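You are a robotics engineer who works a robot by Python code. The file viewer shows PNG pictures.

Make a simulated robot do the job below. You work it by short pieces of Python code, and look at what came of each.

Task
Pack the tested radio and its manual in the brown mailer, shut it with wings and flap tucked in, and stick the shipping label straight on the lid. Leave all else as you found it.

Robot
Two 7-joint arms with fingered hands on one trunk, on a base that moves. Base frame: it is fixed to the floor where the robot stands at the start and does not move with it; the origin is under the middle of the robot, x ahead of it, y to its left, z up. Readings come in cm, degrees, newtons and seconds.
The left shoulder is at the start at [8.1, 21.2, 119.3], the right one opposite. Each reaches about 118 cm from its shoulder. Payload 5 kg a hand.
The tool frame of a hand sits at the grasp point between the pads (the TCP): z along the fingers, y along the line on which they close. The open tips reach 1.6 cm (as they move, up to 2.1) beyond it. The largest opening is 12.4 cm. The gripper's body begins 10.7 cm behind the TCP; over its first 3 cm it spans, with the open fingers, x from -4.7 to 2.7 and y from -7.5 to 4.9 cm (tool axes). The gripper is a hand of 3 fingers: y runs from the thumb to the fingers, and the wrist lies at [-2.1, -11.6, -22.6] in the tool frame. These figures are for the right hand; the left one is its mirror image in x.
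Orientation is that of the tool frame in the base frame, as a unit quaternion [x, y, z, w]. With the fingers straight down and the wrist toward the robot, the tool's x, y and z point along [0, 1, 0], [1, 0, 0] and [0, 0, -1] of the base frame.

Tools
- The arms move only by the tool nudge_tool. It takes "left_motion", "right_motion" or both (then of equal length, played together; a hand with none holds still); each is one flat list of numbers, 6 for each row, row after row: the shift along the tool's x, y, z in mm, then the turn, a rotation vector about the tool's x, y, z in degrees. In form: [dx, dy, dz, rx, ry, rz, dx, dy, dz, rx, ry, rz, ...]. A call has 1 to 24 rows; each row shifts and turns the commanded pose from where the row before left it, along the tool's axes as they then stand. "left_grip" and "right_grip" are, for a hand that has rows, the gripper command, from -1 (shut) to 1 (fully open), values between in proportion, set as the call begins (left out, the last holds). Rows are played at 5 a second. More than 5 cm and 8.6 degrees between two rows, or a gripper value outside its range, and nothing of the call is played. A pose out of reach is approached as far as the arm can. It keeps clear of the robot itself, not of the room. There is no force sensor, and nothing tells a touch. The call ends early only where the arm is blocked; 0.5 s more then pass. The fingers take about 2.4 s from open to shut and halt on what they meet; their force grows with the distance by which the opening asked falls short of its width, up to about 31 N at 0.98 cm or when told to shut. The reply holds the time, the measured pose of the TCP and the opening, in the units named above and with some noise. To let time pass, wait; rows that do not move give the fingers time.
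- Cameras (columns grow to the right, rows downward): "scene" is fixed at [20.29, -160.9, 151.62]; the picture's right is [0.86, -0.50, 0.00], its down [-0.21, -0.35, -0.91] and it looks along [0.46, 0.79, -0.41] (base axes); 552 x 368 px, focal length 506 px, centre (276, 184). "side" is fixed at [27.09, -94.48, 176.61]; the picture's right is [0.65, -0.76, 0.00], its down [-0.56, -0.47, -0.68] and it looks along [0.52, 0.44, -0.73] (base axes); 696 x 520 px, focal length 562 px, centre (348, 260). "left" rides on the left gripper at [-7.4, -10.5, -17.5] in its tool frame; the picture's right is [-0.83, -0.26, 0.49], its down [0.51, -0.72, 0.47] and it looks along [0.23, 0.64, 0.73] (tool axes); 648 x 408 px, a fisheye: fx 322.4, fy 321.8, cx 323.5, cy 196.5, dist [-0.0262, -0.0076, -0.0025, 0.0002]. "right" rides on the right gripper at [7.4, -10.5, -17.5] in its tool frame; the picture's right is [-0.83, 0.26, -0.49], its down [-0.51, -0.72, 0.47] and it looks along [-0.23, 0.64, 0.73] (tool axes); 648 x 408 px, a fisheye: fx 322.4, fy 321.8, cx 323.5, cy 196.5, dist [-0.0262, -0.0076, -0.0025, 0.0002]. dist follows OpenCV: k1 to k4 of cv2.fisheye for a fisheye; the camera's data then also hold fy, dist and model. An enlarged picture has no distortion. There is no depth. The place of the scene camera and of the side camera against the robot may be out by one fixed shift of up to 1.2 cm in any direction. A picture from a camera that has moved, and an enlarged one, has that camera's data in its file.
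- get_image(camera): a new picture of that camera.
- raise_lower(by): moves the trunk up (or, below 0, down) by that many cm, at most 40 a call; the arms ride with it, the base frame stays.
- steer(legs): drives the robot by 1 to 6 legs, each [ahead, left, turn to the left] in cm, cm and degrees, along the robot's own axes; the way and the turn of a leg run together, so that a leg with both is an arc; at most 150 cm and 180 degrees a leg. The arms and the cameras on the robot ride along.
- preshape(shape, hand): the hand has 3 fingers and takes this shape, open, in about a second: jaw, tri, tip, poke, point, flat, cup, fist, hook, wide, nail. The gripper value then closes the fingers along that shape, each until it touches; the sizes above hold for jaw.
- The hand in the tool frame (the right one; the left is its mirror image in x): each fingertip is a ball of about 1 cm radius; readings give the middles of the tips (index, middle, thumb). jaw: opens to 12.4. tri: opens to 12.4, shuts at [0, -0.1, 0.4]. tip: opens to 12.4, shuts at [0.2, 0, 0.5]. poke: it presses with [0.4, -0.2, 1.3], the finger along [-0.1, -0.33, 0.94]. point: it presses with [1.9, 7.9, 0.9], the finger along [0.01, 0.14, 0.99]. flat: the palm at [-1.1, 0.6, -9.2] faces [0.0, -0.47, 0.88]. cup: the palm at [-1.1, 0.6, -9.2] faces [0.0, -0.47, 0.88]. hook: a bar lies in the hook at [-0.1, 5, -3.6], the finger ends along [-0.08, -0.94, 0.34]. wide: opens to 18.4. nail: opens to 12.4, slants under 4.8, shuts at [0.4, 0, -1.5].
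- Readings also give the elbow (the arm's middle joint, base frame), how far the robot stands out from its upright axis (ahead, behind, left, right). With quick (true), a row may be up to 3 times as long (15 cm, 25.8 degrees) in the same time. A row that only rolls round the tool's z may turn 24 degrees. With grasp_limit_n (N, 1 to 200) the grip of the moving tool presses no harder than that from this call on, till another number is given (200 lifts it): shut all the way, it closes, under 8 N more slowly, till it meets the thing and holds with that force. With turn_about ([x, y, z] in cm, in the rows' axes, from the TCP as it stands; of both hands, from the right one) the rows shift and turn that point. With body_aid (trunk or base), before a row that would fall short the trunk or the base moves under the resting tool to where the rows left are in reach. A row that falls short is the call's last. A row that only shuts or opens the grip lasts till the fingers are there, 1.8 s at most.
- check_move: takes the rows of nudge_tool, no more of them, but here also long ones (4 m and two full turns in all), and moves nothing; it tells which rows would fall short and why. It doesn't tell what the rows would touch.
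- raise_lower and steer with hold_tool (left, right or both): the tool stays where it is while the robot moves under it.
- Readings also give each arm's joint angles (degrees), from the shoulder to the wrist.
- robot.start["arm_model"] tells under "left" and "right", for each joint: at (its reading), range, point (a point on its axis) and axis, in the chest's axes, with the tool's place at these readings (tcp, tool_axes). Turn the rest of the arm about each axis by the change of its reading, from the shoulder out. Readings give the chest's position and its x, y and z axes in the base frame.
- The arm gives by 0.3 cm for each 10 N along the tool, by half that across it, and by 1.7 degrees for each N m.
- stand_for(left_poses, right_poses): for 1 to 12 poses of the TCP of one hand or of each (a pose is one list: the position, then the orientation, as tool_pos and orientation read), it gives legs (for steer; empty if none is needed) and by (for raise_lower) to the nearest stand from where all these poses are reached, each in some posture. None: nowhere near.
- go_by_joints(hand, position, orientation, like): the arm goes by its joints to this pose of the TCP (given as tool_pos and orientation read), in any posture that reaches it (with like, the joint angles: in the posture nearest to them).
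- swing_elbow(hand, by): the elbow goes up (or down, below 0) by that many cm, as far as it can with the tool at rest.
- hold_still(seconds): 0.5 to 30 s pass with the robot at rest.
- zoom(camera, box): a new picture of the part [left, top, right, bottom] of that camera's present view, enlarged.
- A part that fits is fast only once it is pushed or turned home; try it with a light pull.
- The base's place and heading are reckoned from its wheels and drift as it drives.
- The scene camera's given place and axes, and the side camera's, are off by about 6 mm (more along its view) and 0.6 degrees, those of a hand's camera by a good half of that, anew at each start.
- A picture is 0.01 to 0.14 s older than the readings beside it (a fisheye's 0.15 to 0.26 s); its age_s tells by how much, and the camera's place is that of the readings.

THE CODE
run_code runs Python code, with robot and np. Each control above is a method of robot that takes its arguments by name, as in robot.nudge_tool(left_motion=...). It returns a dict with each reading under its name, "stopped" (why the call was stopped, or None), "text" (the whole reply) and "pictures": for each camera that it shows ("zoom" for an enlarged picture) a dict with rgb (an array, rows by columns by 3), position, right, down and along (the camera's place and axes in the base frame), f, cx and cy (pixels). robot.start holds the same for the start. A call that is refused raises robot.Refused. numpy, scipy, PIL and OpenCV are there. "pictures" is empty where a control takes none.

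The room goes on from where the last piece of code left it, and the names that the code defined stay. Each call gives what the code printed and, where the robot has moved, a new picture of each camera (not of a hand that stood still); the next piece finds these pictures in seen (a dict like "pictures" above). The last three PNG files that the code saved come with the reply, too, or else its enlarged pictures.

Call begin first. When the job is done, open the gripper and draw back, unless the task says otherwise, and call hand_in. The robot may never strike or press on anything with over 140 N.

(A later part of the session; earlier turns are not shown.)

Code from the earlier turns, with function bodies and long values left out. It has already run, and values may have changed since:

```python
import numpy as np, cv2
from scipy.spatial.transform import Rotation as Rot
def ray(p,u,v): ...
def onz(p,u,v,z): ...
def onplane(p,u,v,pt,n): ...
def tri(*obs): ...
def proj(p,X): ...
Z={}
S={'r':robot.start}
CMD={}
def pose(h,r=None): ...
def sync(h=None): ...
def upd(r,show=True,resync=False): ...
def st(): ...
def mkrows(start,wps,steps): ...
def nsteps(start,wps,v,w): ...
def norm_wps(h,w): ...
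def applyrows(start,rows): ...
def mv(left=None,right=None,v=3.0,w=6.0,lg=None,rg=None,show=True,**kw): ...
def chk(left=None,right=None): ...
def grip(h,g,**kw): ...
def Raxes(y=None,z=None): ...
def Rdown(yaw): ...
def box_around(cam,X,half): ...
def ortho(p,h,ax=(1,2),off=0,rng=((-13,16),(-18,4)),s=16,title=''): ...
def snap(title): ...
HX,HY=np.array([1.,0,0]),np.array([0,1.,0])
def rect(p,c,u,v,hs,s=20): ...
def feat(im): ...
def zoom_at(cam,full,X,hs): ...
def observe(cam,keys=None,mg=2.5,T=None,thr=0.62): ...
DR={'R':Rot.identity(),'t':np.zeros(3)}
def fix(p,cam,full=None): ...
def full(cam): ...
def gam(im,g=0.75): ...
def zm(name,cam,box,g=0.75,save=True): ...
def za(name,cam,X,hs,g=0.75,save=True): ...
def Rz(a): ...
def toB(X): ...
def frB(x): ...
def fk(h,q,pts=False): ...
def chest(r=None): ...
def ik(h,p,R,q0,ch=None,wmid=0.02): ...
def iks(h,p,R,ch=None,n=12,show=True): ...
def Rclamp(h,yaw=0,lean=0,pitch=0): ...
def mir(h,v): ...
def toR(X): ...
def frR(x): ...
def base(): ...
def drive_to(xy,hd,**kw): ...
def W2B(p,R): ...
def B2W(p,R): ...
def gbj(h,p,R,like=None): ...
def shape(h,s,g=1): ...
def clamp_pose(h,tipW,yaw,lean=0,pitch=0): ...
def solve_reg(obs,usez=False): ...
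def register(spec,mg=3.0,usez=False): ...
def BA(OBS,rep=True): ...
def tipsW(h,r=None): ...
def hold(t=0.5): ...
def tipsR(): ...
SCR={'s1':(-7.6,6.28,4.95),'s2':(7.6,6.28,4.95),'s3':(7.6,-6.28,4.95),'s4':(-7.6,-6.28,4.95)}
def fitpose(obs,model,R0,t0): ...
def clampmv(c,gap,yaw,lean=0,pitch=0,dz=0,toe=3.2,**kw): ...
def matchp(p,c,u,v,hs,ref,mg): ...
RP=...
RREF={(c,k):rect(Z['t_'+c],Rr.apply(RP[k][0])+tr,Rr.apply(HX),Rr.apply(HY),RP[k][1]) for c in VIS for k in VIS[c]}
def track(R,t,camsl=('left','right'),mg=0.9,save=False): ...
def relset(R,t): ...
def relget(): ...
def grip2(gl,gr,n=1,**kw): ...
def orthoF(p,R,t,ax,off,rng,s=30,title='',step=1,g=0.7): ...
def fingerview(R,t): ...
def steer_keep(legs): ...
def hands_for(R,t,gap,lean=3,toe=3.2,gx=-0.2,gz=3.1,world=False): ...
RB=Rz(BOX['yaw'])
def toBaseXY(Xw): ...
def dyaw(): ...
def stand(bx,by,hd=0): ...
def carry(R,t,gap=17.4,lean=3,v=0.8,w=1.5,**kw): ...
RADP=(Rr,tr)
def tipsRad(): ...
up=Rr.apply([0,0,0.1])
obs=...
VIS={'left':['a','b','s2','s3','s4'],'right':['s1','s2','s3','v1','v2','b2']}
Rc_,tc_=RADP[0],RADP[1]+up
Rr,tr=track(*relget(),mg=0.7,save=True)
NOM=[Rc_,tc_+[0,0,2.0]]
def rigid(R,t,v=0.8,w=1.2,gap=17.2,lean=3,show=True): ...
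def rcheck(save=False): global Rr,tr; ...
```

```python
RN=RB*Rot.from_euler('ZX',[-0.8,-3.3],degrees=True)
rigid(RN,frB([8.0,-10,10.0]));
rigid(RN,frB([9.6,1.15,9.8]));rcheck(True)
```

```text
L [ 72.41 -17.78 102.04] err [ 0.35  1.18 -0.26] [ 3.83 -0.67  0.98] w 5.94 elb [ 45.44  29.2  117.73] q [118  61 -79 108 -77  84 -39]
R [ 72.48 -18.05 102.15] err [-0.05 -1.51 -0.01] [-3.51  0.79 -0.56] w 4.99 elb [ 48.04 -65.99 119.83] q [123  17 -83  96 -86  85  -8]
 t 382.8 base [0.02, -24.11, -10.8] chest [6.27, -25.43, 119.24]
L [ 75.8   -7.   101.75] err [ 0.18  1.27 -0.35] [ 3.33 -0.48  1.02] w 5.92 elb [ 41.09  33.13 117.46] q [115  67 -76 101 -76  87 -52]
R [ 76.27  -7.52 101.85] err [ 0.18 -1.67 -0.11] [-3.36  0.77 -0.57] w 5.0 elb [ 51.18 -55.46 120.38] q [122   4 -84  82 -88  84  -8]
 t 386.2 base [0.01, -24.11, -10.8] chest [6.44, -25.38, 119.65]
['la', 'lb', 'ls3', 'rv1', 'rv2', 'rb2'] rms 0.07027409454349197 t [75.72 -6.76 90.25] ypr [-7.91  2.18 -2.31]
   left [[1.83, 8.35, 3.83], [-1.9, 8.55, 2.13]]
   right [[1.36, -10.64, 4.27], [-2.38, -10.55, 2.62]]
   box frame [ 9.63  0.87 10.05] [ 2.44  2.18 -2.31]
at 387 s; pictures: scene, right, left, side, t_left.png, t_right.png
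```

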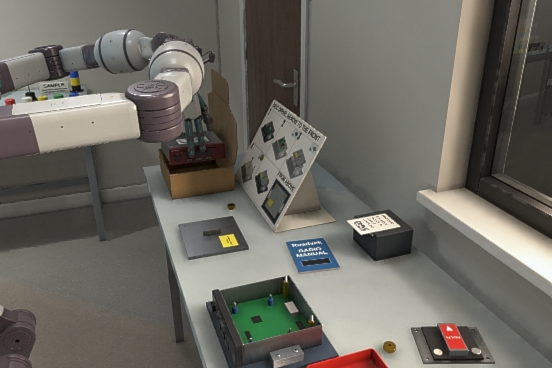

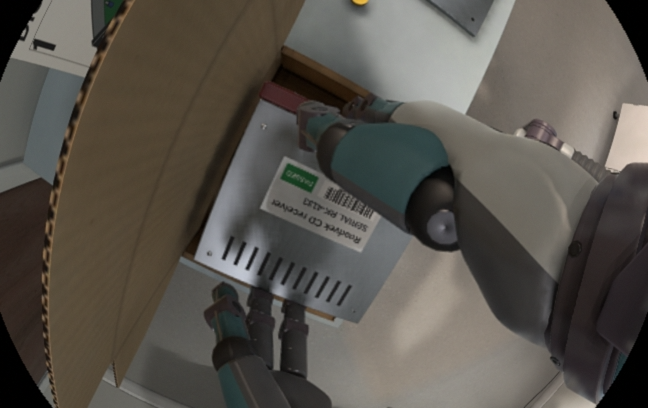

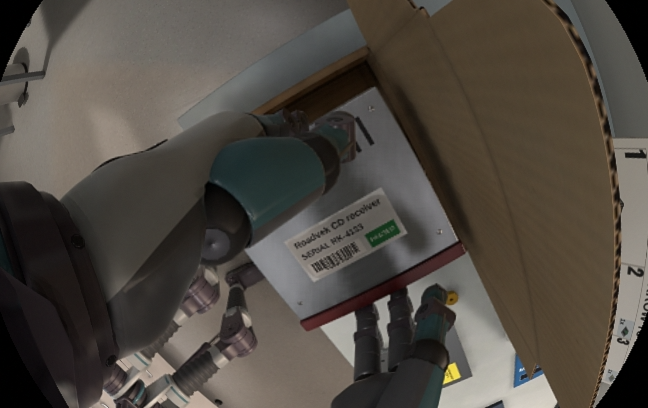

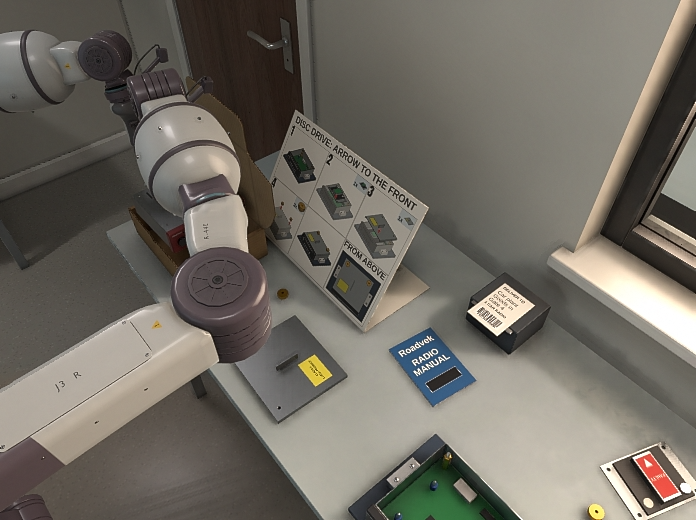

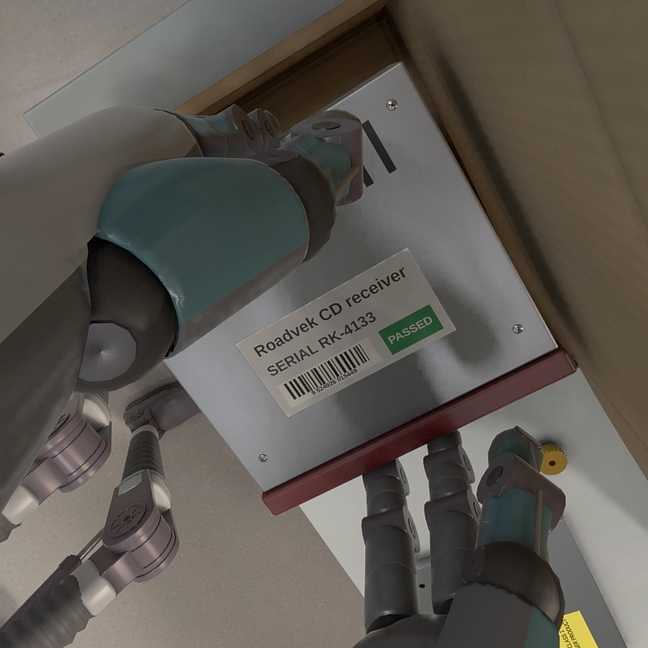

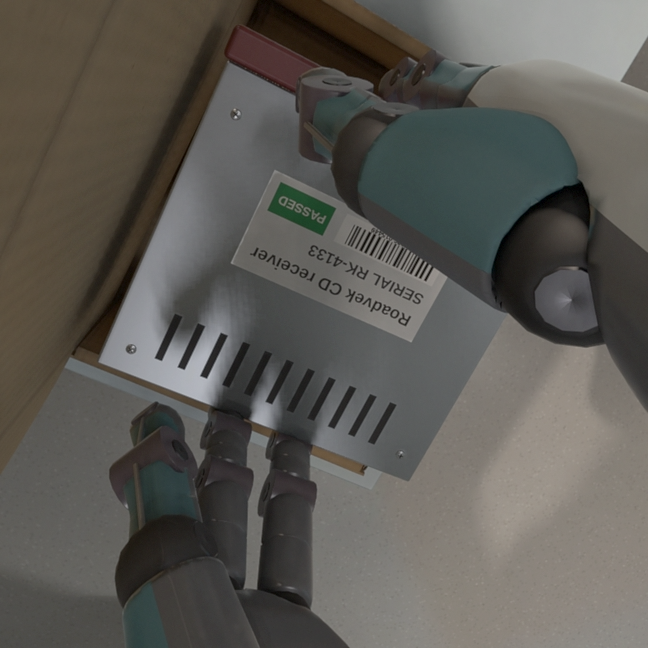

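```python
obs=[('s2',t_left,392,105),('s3',t_left,518,328),('s4',t_left,263,458),('s3',t_right,236,114),('s2',t_right,131,349),('s1',t_right,400,454)]
Rr,tr=fitpose(obs,SCR,Rr,tr);tipsRad();print(toB(tr),(RB.inv()*Rr).as_euler('ZYX',degrees=True))
RREF.update({(c,k):rect(Z['t_'+c],Rr.apply(RP[k][0])+tr,Rr.apply(HX),Rr.apply(HY),RP[k][1]) for c in VIS for k in VIS[c]})
relset(Rr,tr)
def servo(Rt,tt,**kw):
    dR=Rt*Rr.inv();rigid(dR*NOM[0],tt+dR.apply(NOM[1]-tr),**kw)
def corners():
    print('   corners',[toB(Rr.apply(c)+tr).round(2).tolist() for c in((-8.9,7.55,0),(8.9,7.55,0),(-9.1,-9.8,0),(9.1,-9.8,0))])
    print('   tips',[toB(x).round(2).tolist() for h in('left','right') for x in tipsW(h)[:2]])
servo(RB,frB([10.5,1.1,9.2]),v=0.3,w=0.6);rcheck(True);corners()
```

```text
rms 0.03253607159980077 t [75.76 -6.68 90.2 ] ypr [-8.15  1.25 -0.79]
   left [[1.83, 8.37, 3.63], [-1.94, 8.5, 1.99]]
   right [[1.45, -10.6, 4.58], [-2.31, -10.57, 2.99]]
[ 9.66  0.96 10.  ] [ 2.2   1.25 -0.79]
L [ 76.43  -7.14 100.92] err [ 0.3   1.24 -0.36] [ 3.36 -0.29  0.96] w 5.91 elb [ 41.59  32.54 116.98] q [114  67 -76 100 -77  87 -55]
R [ 76.8   -7.55 101.07] err [ 0.1  -1.58 -0.1 ] [-3.46  0.95 -0.15] w 5.03 elb [ 50.91 -55.5  119.8 ] q [122   4 -84  82 -90  82  -6]
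 t 390.6 base [0.02, -24.11, -10.8] chest [6.31, -25.42, 119.77]
['la', 'lb', 'ls3', 'ls4', 'rs1', 'rs2', 'rv1', 'rv2', 'rb2'] rms 0.048307126401694545 t [76.39 -6.63 89.3 ] ypr [-10.1    0.68  -0.04]
   left [[2.07, 8.3, 3.72], [-1.76, 8.46, 2.14]]
   right [[1.63, -10.55, 4.75], [-2.12, -10.53, 3.11]]
   box frame [10.26  1.12  9.1 ] [ 0.25  0.68 -0.04]
   corners [[1.33, 8.63, 9.2], [19.13, 8.7, 8.99], [1.21, -8.72, 9.21], [19.4, -8.64, 9.0]]
   tips [[12.34, 9.43, 12.79], [8.49, 9.57, 11.25], [11.99, -9.42, 13.83], [8.23, -9.43, 12.24]]
at 391 s; pictures: scene, right, left, side, t_left.png, t_right.png
```

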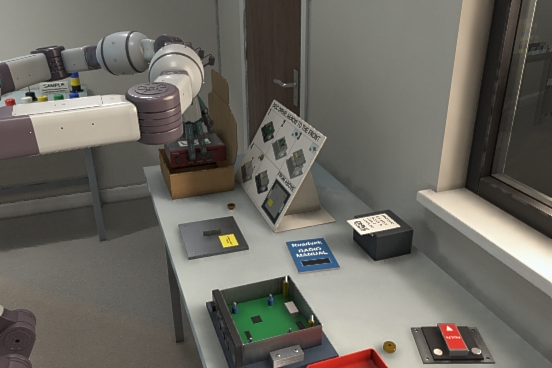

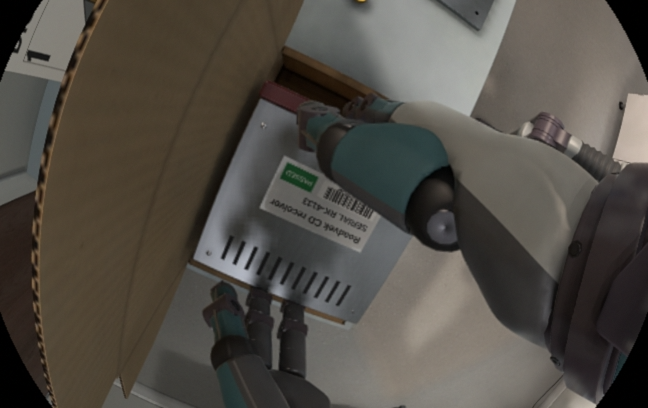

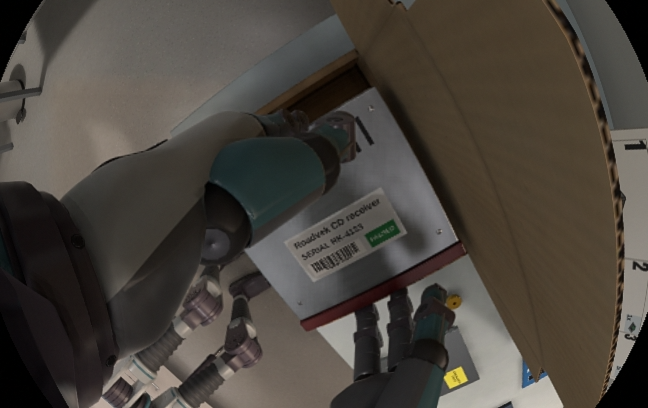

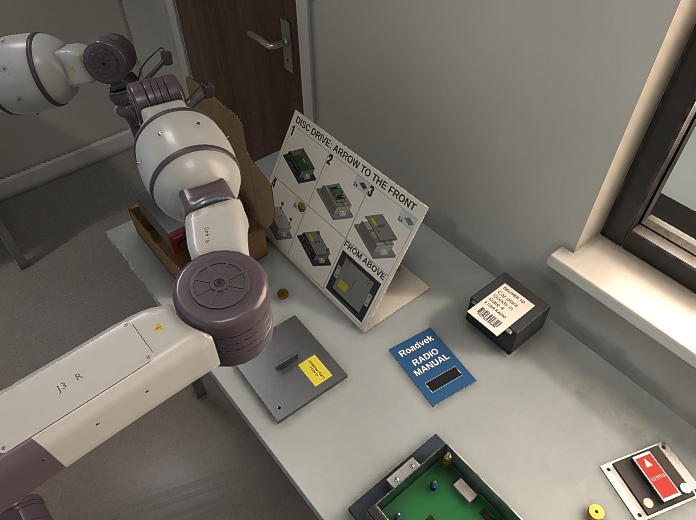

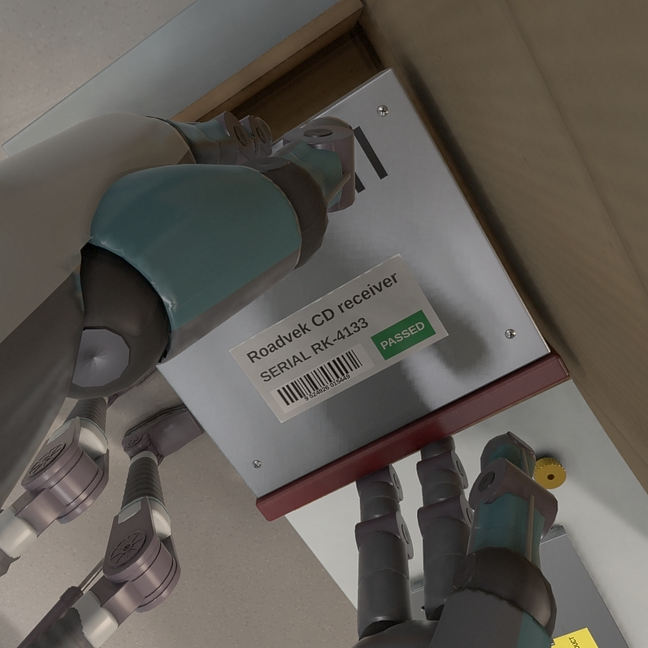

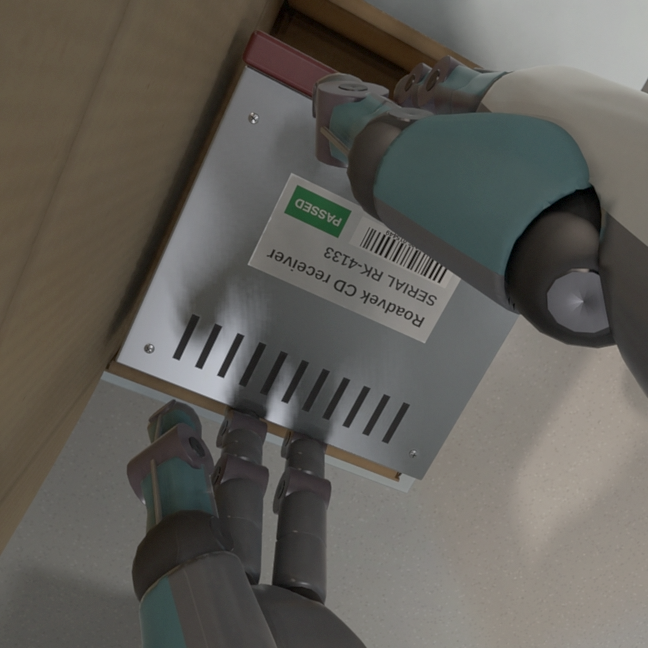

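```python
rigid(NOM[0],NOM[1]+[0,0,-4.5],v=0.4);rcheck();corners()
servo(RB,frB([10.55,1.1,1.6]),v=0.3,w=0.6);rcheck(True);corners()
```

```text
L [76.42 -7.12 96.61] err [ 0.29  1.26 -0.17] [ 3.44 -0.45  0.91] w 5.93 elb [ 41.49  32.68 115.78] q [111  67 -77 100 -79  84 -56]
R [76.86 -7.64 96.46] err [ 0.16 -1.67 -0.21] [-3.41  1.25 -0.25] w 5.03 elb [ 50.89 -55.73 117.61] q [119   4 -86  82 -92  80  -6]
 t 396.3 base [0.01, -24.11, -10.8] chest [6.29, -25.41, 119.77]
['la', 'lb', 'ls2', 'ls3', 'ls4', 'rs2', 'rs3', 'rv1', 'rv2', 'rb2'] rms 0.09050015247344838 t [76.49 -6.59 84.7 ] ypr [-9.92  0.75  1.24]
   left [[2.01, 8.36, 3.85], [-1.82, 8.5, 2.25]]
   right [[1.51, -10.58, 4.97], [-2.24, -10.59, 3.34]]
   box frame [10.36  1.17  4.5 ] [0.43 0.75 1.24]
   corners [[1.4, 8.65, 4.78], [19.2, 8.79, 4.55], [1.33, -8.69, 4.41], [19.53, -8.56, 4.17]]
   tips [[12.35, 9.46, 8.5], [8.5, 9.61, 6.96], [12.01, -9.5, 9.22], [8.24, -9.5, 7.64]]
L [76.4  -6.9  93.53] err [ 0.21  1.29 -0.37] [ 3.79 -0.68  1.04] w 5.91 elb [ 40.57  32.99 114.94] q [109  67 -79 100 -79  79 -58]
R [76.86 -7.32 93.64] err [ 0.08 -1.52 -0.11] [-3.32  1.19 -0.66] w 5.03 elb [ 51.14 -55.1  116.31] q [118   4 -88  82 -94  79  -5]
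 t 399.2 base [0.01, -24.11, -10.8] chest [6.29, -25.41, 119.82]
['la', 'lb', 'ls2', 'ls3', 'ls4', 'rs2', 'rs3', 'rv1', 'rv2', 'rb2'] rms 0.12024678558532659 t [76.62 -6.76 81.82] ypr [-10.94   0.23  -2.02]
   left [[1.85, 8.4, 4.02], [-1.98, 8.49, 2.47]]
   right [[1.49, -10.53, 4.64], [-2.25, -10.49, 2.99]]
   box frame [10.52  1.03  1.62] [-0.59  0.23 -2.02]
   corners [[1.7, 8.66, 1.39], [19.5, 8.48, 1.32], [1.32, -8.67, 2.0], [19.52, -8.86, 1.93]]
   tips [[12.47, 9.54, 5.34], [8.64, 9.62, 3.79], [11.92, -9.35, 6.62], [8.17, -9.33, 4.99]]
at 400 s; pictures: scene, right, left, side, t_left.png, t_right.png
```

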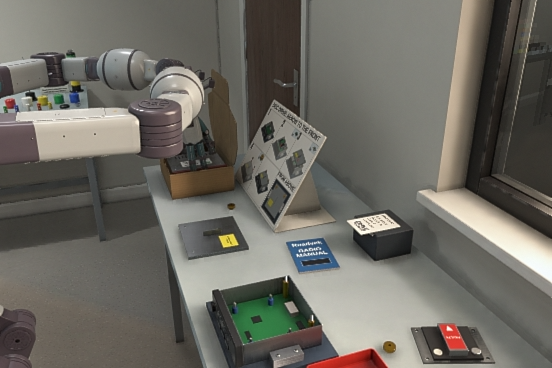

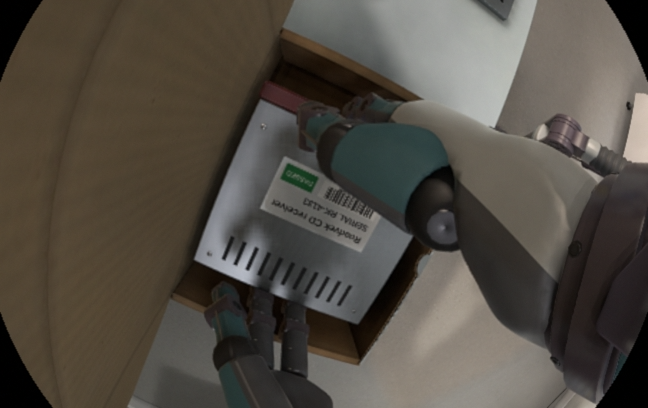

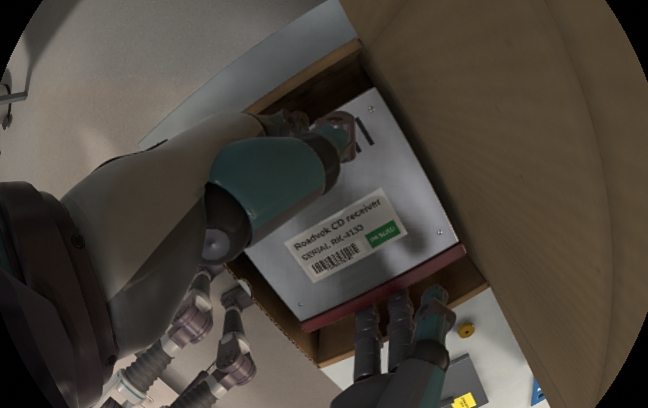

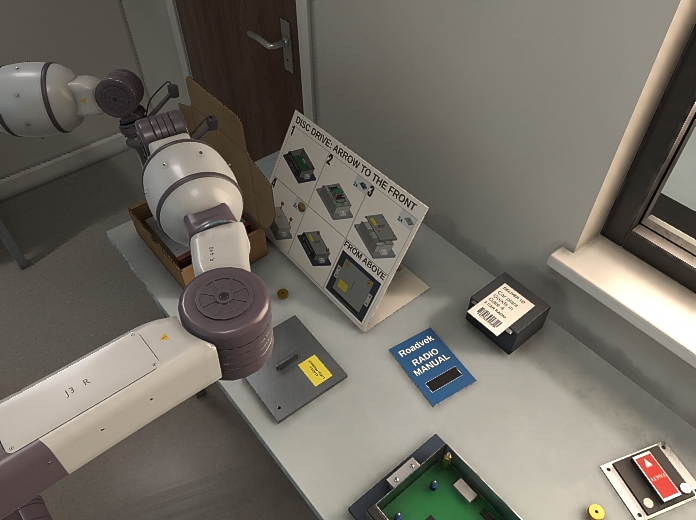

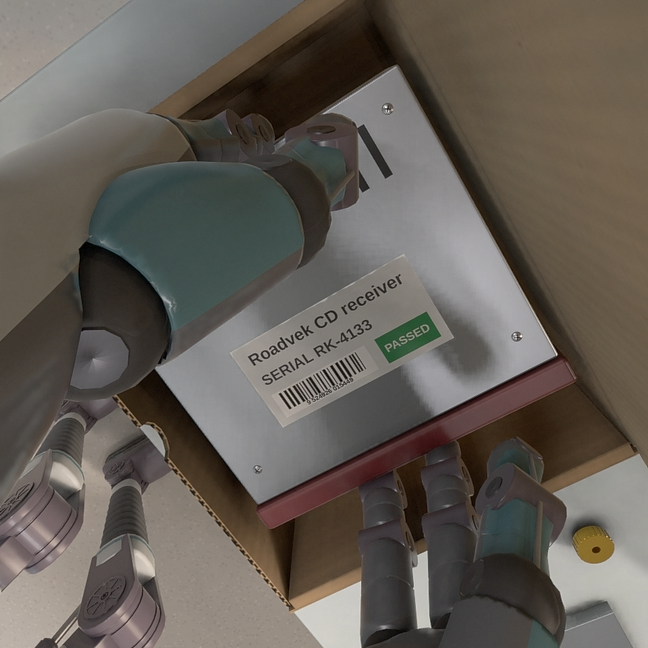

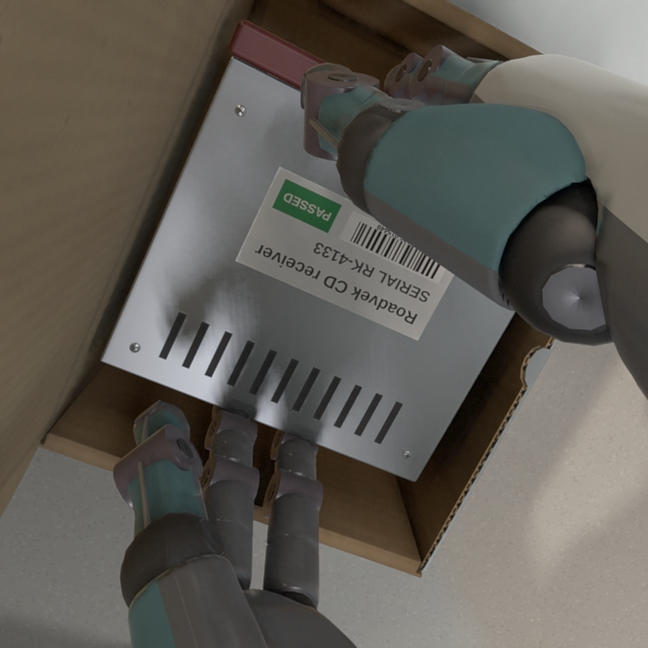

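```python
rigid(NOM[0]*Rot.from_euler('ZX',[0.3,1.0],degrees=True),NOM[1]+RB.apply([0.2,0,-1.65]),v=0.2);rcheck();corners()
grip2(1,1,2);corners()
rigid(NOM[0],NOM[1]+[0,0,0.01],gap=18.2,lean=2,show=False)
rigid(NOM[0],NOM[1]+[0,0,0.01],gap=19.1,lean=1,show=False)
rigid(NOM[0],NOM[1]+[0,0,0.01],gap=20.1,lean=0)
Rr,tr=track(Rr,tr,mg=0.7,save=True);corners()
```

```text
L [76.47 -7.2  92.01] err [ 0.12  1.24 -0.21] [ 3.64 -0.58  0.88] w 5.84 elb [ 41.22  32.63 114.72] q [108  67 -79 100 -81  78 -58]
R [76.84 -7.69 92.03] err [-0.08 -1.66 -0.08] [-3.37  1.06 -0.55] w 5.01 elb [ 51.01 -55.92 114.98] q [116   4 -88  83 -95  77  -6]
 t 404.0 base [0.01, -24.11, -10.8] chest [6.32, -25.45, 119.92]
['la', 'lb', 'ls2', 'ls3', 'ls4', 'rs2', 'rs3', 'rv1', 'rv2', 'rb2'] rms 0.0915520857400736 t [76.92 -6.73 80.25] ypr [-10.51   0.36   0.69]
   left [[1.63, 8.2, 3.83], [-2.11, 8.38, 2.23]]
   right [[1.26, -10.63, 4.93], [-2.47, -10.64, 3.27]]
   box frame [10.8   1.11  0.05] [-0.16  0.36  0.69]
   corners [[1.92, 8.68, 0.2], [19.72, 8.63, 0.09], [1.67, -8.66, -0.01], [19.87, -8.72, -0.12]]
   tips [[12.48, 9.26, 3.97], [8.73, 9.47, 2.4], [12.06, -9.58, 4.84], [8.32, -9.57, 3.21]]
L [76.29 -8.05 92.24] err [-0.06  0.39  0.02] [ 2.15 -0.56  0.65] w 5.99 elb [ 41.08  32.98 114.22] q [108  67 -79 100 -80  78 -58]
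R [76.92 -6.7  92.42] err [-0.   -0.67  0.31] [-1.43  0.52  0.01] w 6.0 elb [ 50.85 -55.68 114.78] q [116   4 -88  83 -96  76  -6]
 t 405.8 base [0.01, -24.11, -10.8] chest [6.22, -25.44, 119.85]
   corners [[1.92, 8.68, 0.2], [19.72, 8.63, 0.09], [1.67, -8.66, -0.01], [19.87, -8.72, -0.12]]
   tips [[12.65, 9.58, 3.86], [8.8, 9.79, 2.29], [12.01, -9.62, 4.86], [8.19, -9.7, 3.3]]
L [76.51 -7.38 91.55] err [-0.11  0.12 -0.13] [ 0.46 -0.32  0.26] w 5.99 elb [ 41.4   32.79 114.28] q [108  67 -79 100 -81  78 -58]
R [76.75 -7.38 92.  ] err [ 0.02 -0.34  0.34] [-0.13  0.2  -0.28] w 5.33 elb [ 50.94 -55.29 115.08] q [116   4 -88  83 -95  77  -6]
 t 408.1 base [0.01, -24.11, -10.8] chest [6.27, -25.42, 119.84]
['la', 'lb', 'ls3', 'ls4', 'rs2', 'rv1', 'rv2', 'rb2'] rms 0.0932757507367294 t [76.83 -6.79 80.33] ypr [-11.9    0.22  -0.11]
   left [[1.84, 8.94, 3.27], [-2.04, 9.02, 1.62]]
   right [[1.45, -11.1, 4.7], [-2.5, -10.7, 3.05]]
   corners [[2.03, 8.82, 0.15], [19.83, 8.34, 0.08], [1.37, -8.51, 0.19], [19.56, -9.0, 0.12]]
   tips [[12.82, 9.93, 3.38], [8.94, 10.11, 1.75], [11.89, -10.09, 4.85], [7.95, -9.58, 3.22]]
at 408 s; pictures: scene, right, left, side, t_left.png, t_right.png
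```

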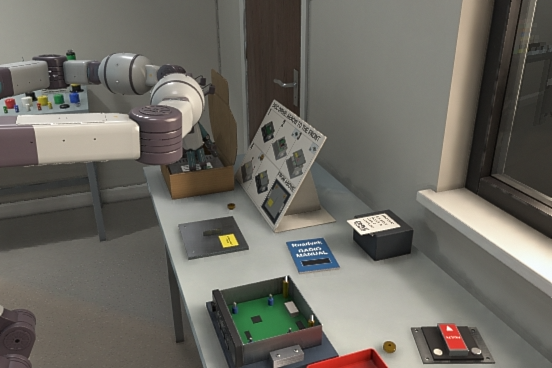

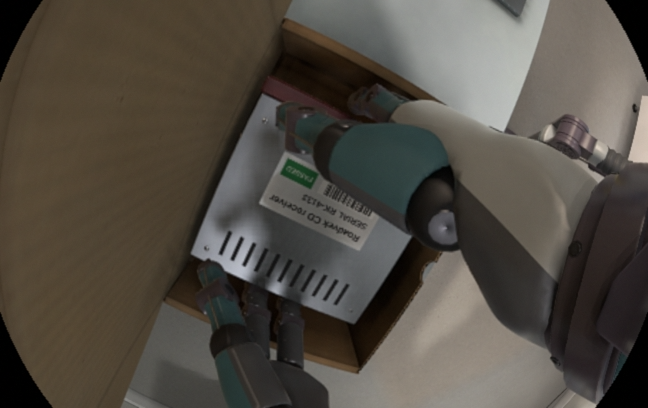

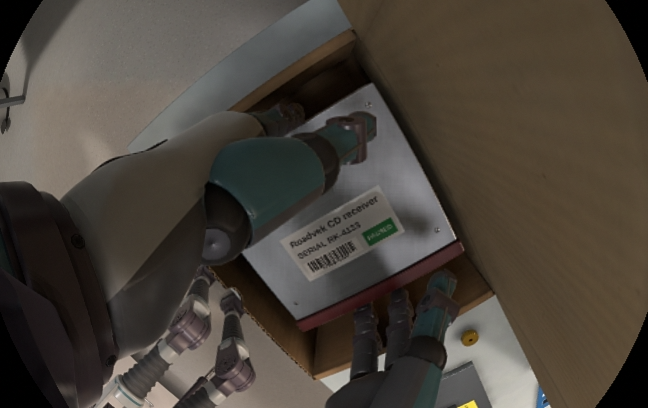

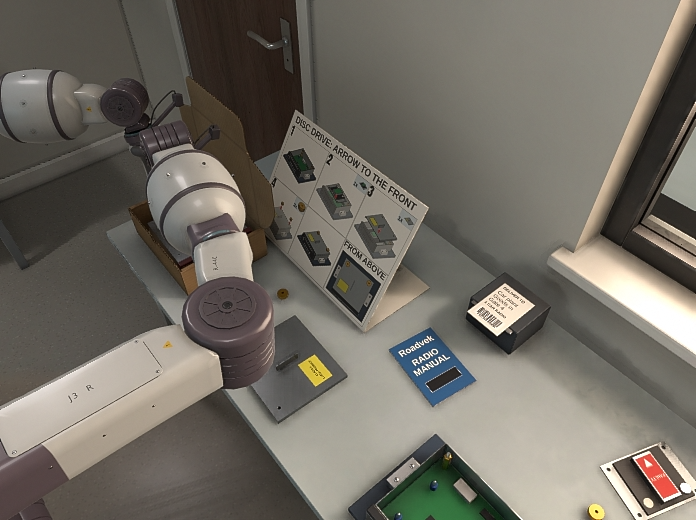

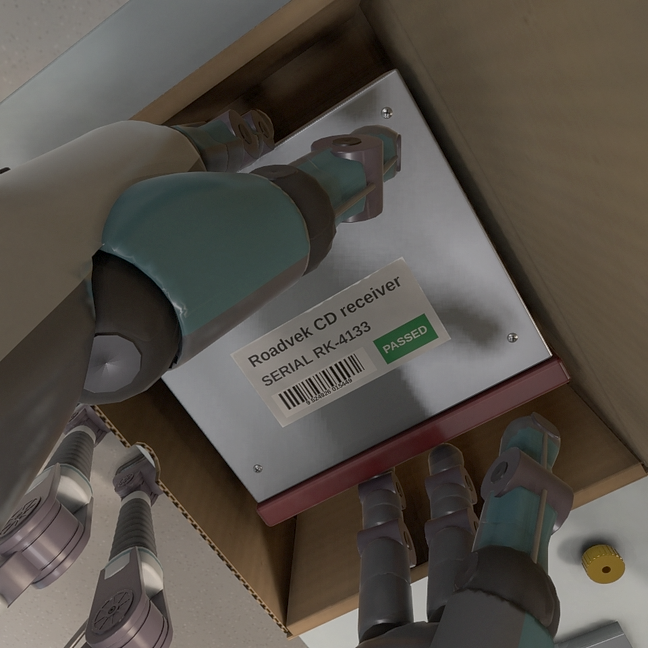

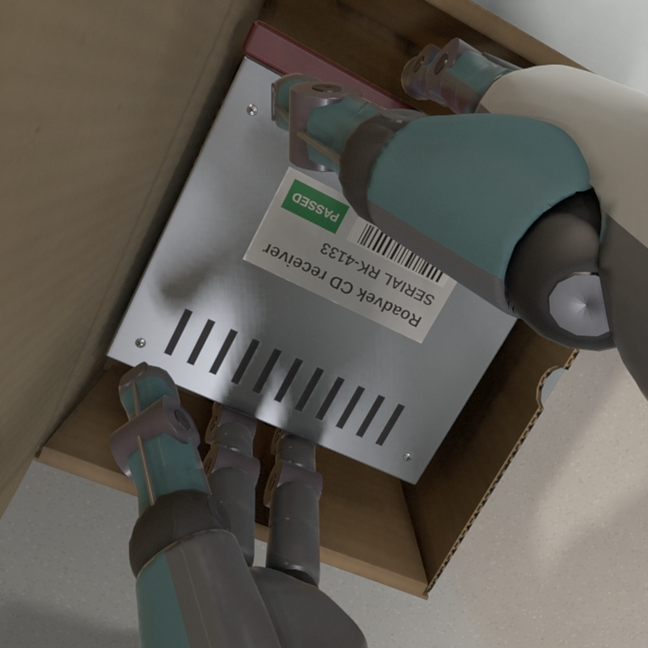

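```python
def rel(h,d): p,R=CMD[h];return (p+DR['R'].inv().apply(RB.apply(d)),R)
mv(right=rel('right',[0,-0.45,0.1]),v=0.2,show=False);hold();corners()
mv(left=rel('left',[0,0,4]),right=rel('right',[0,0,4]),v=0.4,show=False)
mv(left=rel('left',[0,0,7]),right=rel('right',[0,0,7]),v=0.8,show=False)
mv(left=rel('left',[-5,0,3]),right=rel('right',[-5,0,3]),v=1.2)
za('g1','left',frB([10,0,4]),17);za('g2','right',frB([10,0,4]),17)
```

```text
corners [[2.03, 8.82, 0.15], [19.83, 8.34, 0.08], [1.37, -8.51, 0.19], [19.56, -9.0, 0.12]]
   tips [[12.93, 9.89, 3.35], [8.93, 10.33, 1.8], [12.08, -10.53, 4.61], [8.14, -10.63, 2.95]]
L [ 71.38  -6.79 105.46] err [-0.32 -0.18 -0.22] [-0.03 -0.02  0.25] w 5.99 elb [ 38.44  34.8  119.17] q [118  71 -76 107 -74  88 -52]
R [ 71.84  -6.8  106.14] err [ 0.11 -0.21  0.38] [ 0.1   0.01 -0.22] w 5.54 elb [ 50.62 -56.97 123.08] q [125   6 -82  90 -88  84   1]
 t 415.8 base [0.01, -24.11, -10.8] chest [6.13, -25.39, 120.19]
at 416 s; pictures: scene, right, left, side, g1.png, g2.png
```

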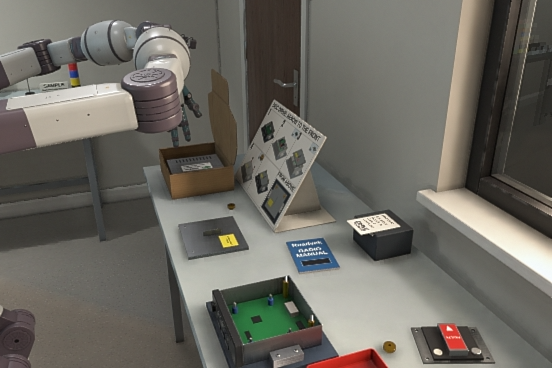

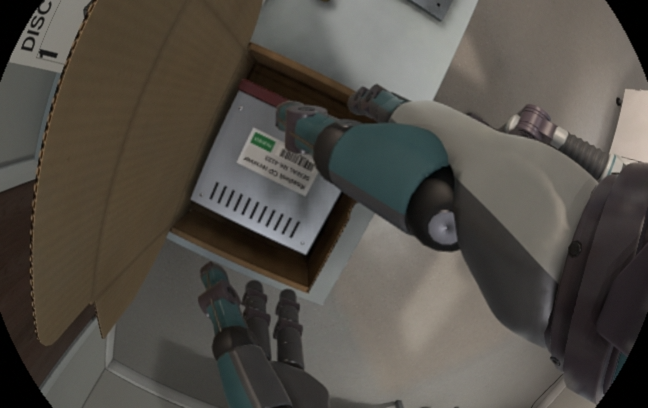

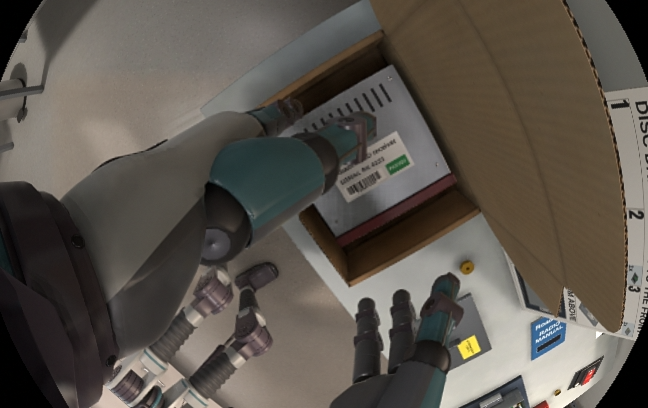

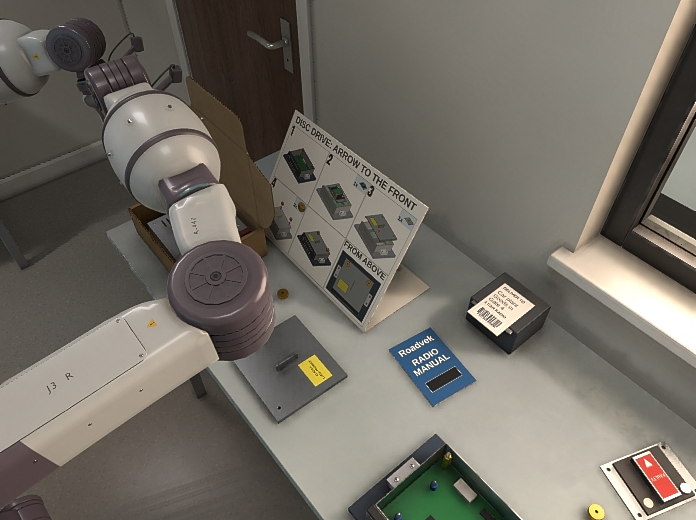

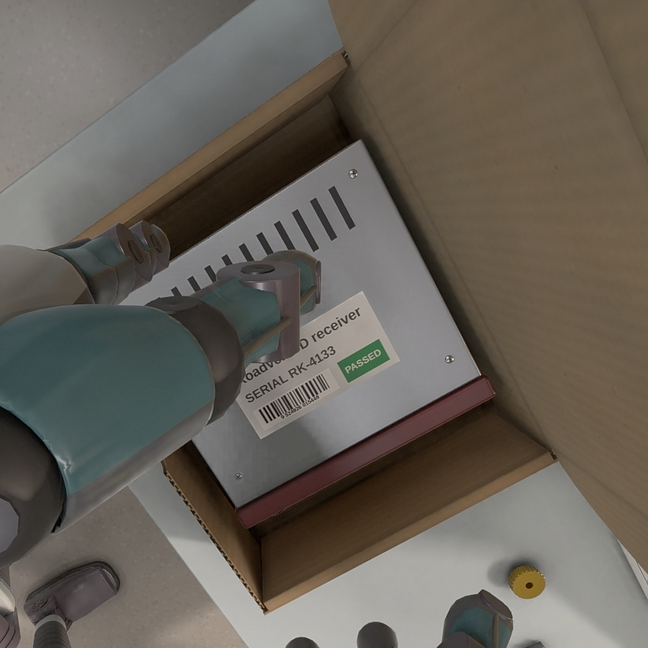

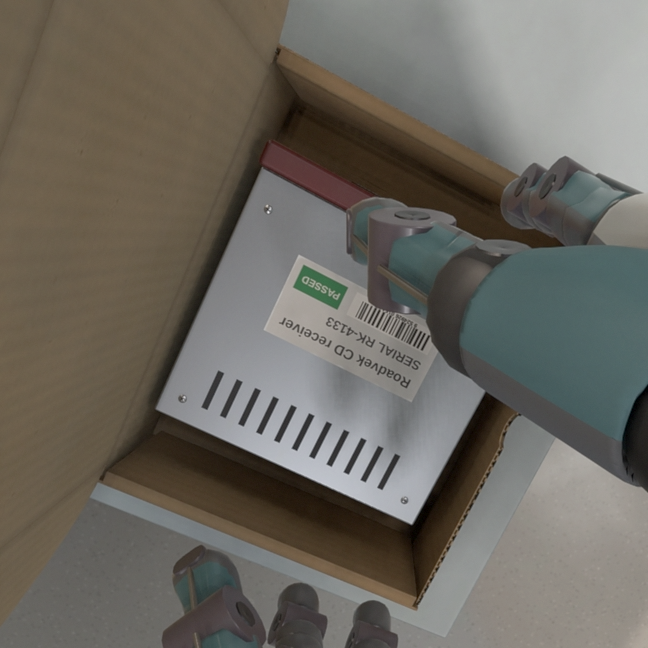

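```python
mv(left=rel('left',[-8,10,6]),right=rel('right',[-6,-28,6]),v=2.0)
za('g3','side',np.array([84,-68,80.6]),11);za('g1','scene',np.array([84,-68,80.6]),9)
def RdB(a): return RB*Rdown(a)
for n,(p,R) in dict(man=(frB([29,-58,1.5]),RdB(-8)),manup=(frB([20,-58,18]),RdB(-8)),box=(frB([10.3,0,7]),RdB(0)),boxup=(frB([6,0,18]),RdB(0))).items():
    print(n);iks('right',*W2B(p,R),n=8)
print('left');iks('left',*W2B(frB([-2,24,26]),RdB(-15)),n=8)
```

```text
L [ 65.36   4.49 111.52] err [-0.25 -0.16 -0.16] [-0.13 -0.07  0.15] w 5.99 elb [ 29.1   39.73 120.15] q [121  84 -72 110 -68  96 -60]
R [ 60.98 -33.27 112.07] err [ 0.14 -0.19  0.31] [ 0.1   0.01 -0.22] w 5.54 elb [ 37.32 -80.84 123.93] q [127  39 -76 117 -78  90  -4]
 t 419.4 base [0.01, -24.11, -10.8] chest [6.27, -25.48, 119.95]
man
   right [ 95  43 -68  84  44 -66  50] margin 49 elbow [ 31.82 -82.84 104.29]
   right [ 112   45  -95   84 -127   56 -120] margin 37 elbow [ 33.38 -84.11 113.38]
   right [ 78 -20  37  84 153  78 155] margin 3 elbow [ 41.63 -38.89  90.19]
   right [139 -22 141  84 110  29 105] margin 1 elbow [ 50.01 -39.51 130.51]
manup
   right [ 120   55  -87  103 -121   72 -120] margin 41 elbow [ 26.83 -88.79 118.94]
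   right [111  54 -75 103  56 -77  57] margin 38 elbow [ 27.05 -88.47 114.84]
   right [ -30  131   52  103 -110   53 -110] margin 16 elbow [ 27.28 -85.9  133.59]
   right [ 81 -21  30 103 150 101 152] margin 2 elbow [ 43.21 -38.12  92.62]
box
   right [114  -2 -94  85  47 -85  90] margin 21 elbow [ 51.5  -50.05 113.2 ]
   right [ 123   -4 -103   85 -125   78  -84] margin 19 elbow [ 51.9  -49.11 119.77]
boxup
   right [127  -2 -95  92  60 -88  95] margin 21 elbow [ 51.53 -50.4  124.23]
   right [ 132   -3 -100   92 -116   83  -82] margin 20 elbow [ 51.   -49.82 127.98]
left
   left [  2  82  47 113  88 -72   4] margin 31 elbow [ 21.07  41.85 114.24]
   left [148 -10 103 113 102  89  63] margin 13 elbow [ 53.11 -17.65 140.03]
   left [ 145  -10  100  113  -77  -92 -116] margin 13 elbow [ 53.79 -18.16 138.3 ]
   left [ 30 137 -27 113 -18  21 138] margin 10 elbow [ 22.11  27.48 152.72]
   left [  23  147  -31  113 -158  -21  -76] margin 0 elbow [ 25.57  20.5  157.19]
at 419 s; pictures: scene, right, left, side, g3.png, g1.png
```

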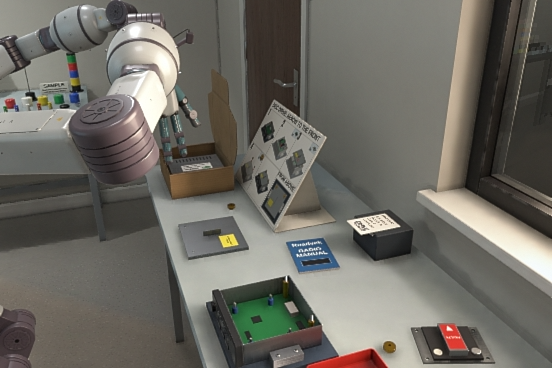

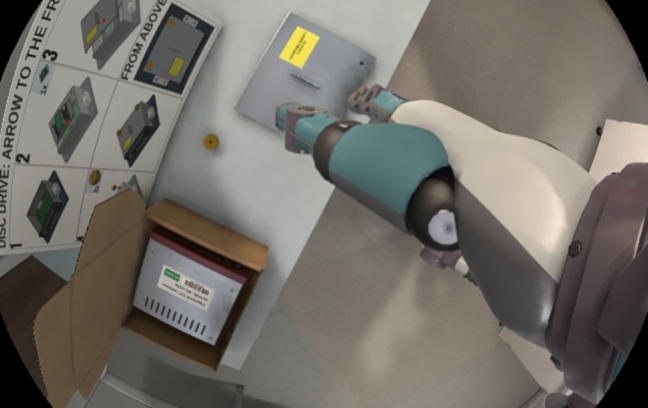

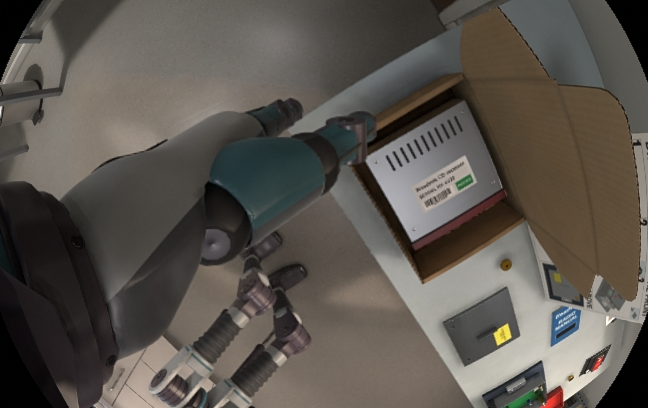

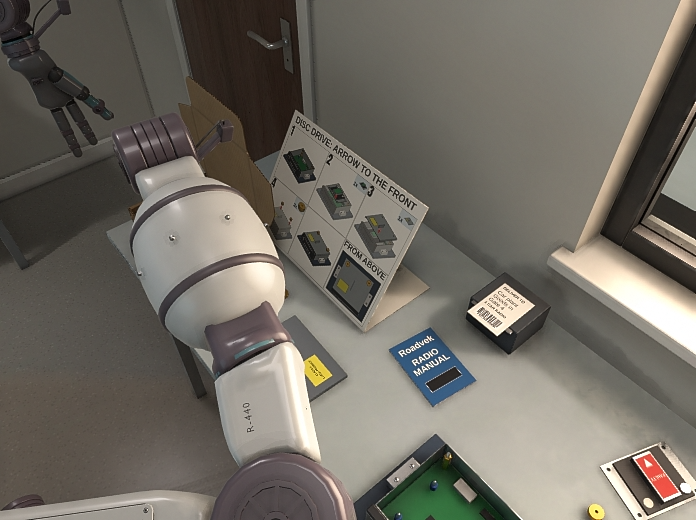

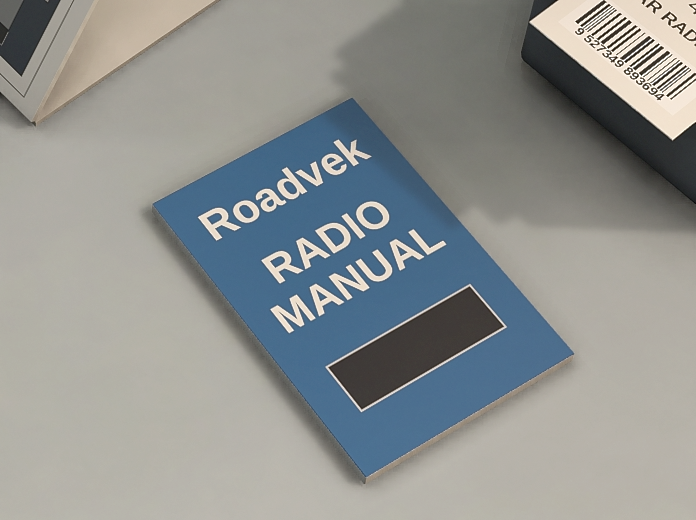

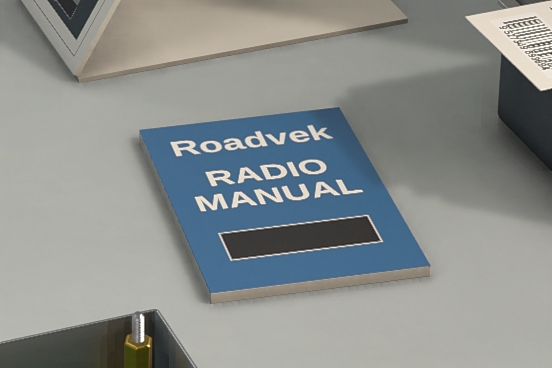

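```python
mc=[tri((g3,152,205),(g1,139,130)),tri((g3,352,98),(g1,339,107)),tri((g3,574,354),(g1,429,265)),tri((g3,365,477),(g1,211,293)),tri((g3,365,485),(g1,211,303))]
for m in mc: print(*m)
mc=np.array([m[0] for m in mc]);MC=mc[:4].mean(0)
ex=(mc[1]-mc[0]+mc[2]-mc[3])/2;ey=(mc[0]-mc[3]+mc[1]-mc[2])/2
MY=np.degrees((np.arctan2(ex[1],ex[0])*0.4+(np.arctan2(ey[1],ey[0])-np.pi/2)*0.6));print(MC,toB(MC),np.linalg.norm(ex),np.linalg.norm(ey),MY)
def mw(left=None,right=None,**kw):
    def cv(h,w):
        if w is None: return None
        if isinstance(w,tuple): w=[w]
        out=[];p0,R0=B2W(*CMD[h])
        for p,R in w:
            p0=p0 if p is None else np.array(p,float);R0=R0 if R is None else R;out.append(W2B(p0,R0))
        return out
    return mv(left=cv('left',left),right=cv('right',right),**kw)
def ckw(left=None,right=None):
    return chk(left=None if left is None else [W2B(*w) for w in left],right=None if right is None else [W2B(*w) for w in right])
ckw(right=[(frB([4,-50,26]),Rdown(MY)),(MC+[0,0,12],Rdown(MY)),(MC+[0,0,1],Rdown(MY))])
mw(right=(frB([4,-50,26]),Rdown(MY)),v=2,w=5)
shape('right','jaw')
```

```text
[ 80.98 -60.02  80.63] [0.02 0.02]
[ 90.93 -63.3   80.63] [0. 0.]
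[ 86.19 -77.31  80.72] [0.01 0.01]
[ 76.38 -73.96  80.61] [0.03 0.03]
[ 76.34 -74.05  80.14] [0.02 0.02]
[ 83.62 -68.65  80.65] [ 28.52 -58.59   0.45] 10.421086348319871 14.739881770890763 -18.504024274715984
every row is in reach
right fingertips at the last pose, as now bent (base frame): [[96.4, -70.5, 85.2], [96.5, -74.6, 84.7], [90.8, -64.3, 86.1]]
L [ 65.42   4.48 111.45] err [-0.19 -0.17 -0.23] [-0.02  0.08  0.19] w 5.99 elb [ 28.93  39.82 120.8 ] q [121  84 -73 110 -68  96 -60]
R [ 61.37 -56.25 106.36] err [-0.2  -0.25  0.16] [0.03 0.16 0.02] w 5.54 elb [ 23.28 -89.92 123.52] q [ 128   59  -86  127 -116   87 -104]
 t 424.1 base [0.01, -24.11, -10.8] chest [6.14, -25.45, 120.55]
right w 11.61 [[0.89, 7.04, 0.41], [-1.61, 7.2, 0.58], [0.01, -7.27, 0.21]] None
at 426 s; pictures: scene, right, side
```

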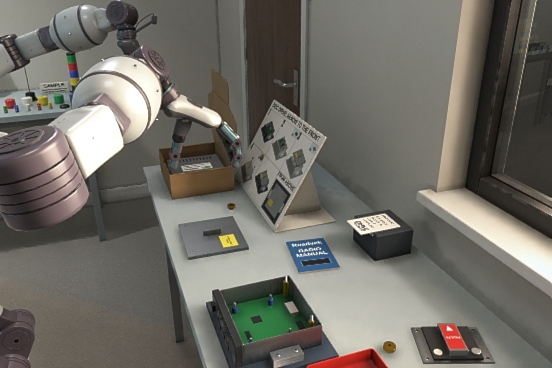

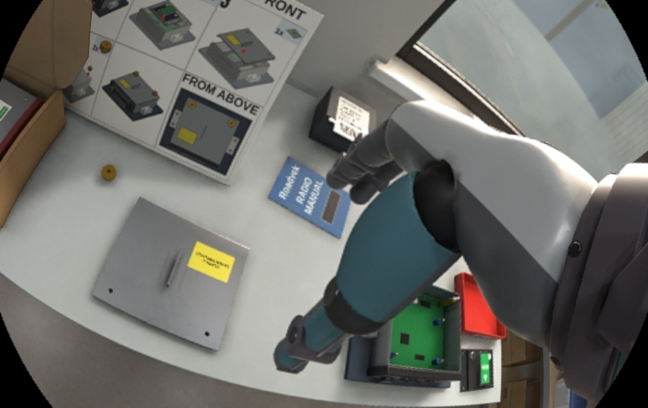

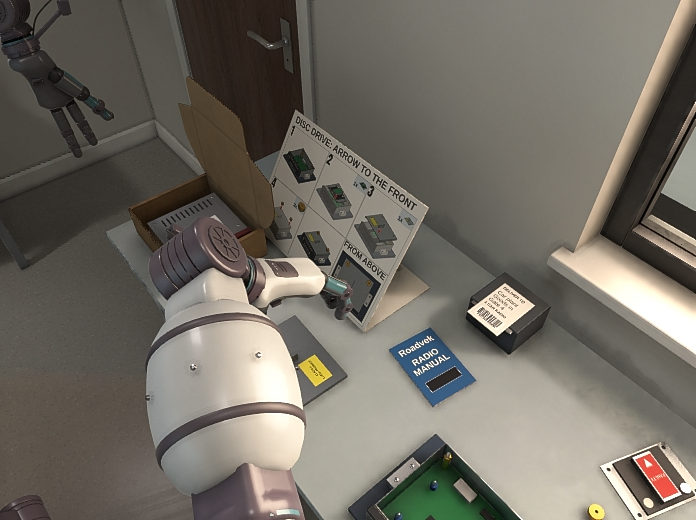

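```python
for g in (0.68,0.6,0.92): grip('right',g)
RM=Rdown(MY);fw=Rz(MY).apply([1,0,0])
mw(right=[(MC-3*fw+[0,0,16],RM),(MC-1.5*fw+[0,0,5],RM)],v=1.5)
print(tipsW('right'))
za('g1','scene',MC+[0,0,3],12);za('g2','right',MC,11)
```

```text
right w 10.47 [[0.94, 6.1, 0.47], [-1.5, 6.18, 0.43], [0.03, -6.35, 0.42]] None
right w 10.06 [[0.9, 5.92, 0.58], [-1.53, 6.09, 0.53], [-0.02, -5.96, 0.36]] None
right w 11.68 [[0.84, 6.66, 0.55], [-1.68, 6.92, 0.52], [-0.05, -7.01, 0.32]] None
L [ 65.44   4.44 111.46] err [-0.17 -0.21 -0.22] [-0.02  0.08  0.19] w 5.99 elb [ 28.77  39.56 120.16] q [122  84 -73 110 -68  96 -60]
R [ 82.6  -68.68  85.72] err [-0.15 -0.33  0.07] [ 0.03  0.16 -0.14] w 11.71 elb [ 31.42 -85.38 114.83] q [ 114   48  -93   88 -126   60 -121]
 t 436.5 base [0.02, -24.12, -10.8] chest [6.25, -25.44, 120.16]
[[ 88.63 -69.84  85.15]
 [ 88.07 -72.31  85.18]
 [ 75.39 -66.31  85.42]]
at 436 s; pictures: scene, right, side, g1.png, g2.png
```

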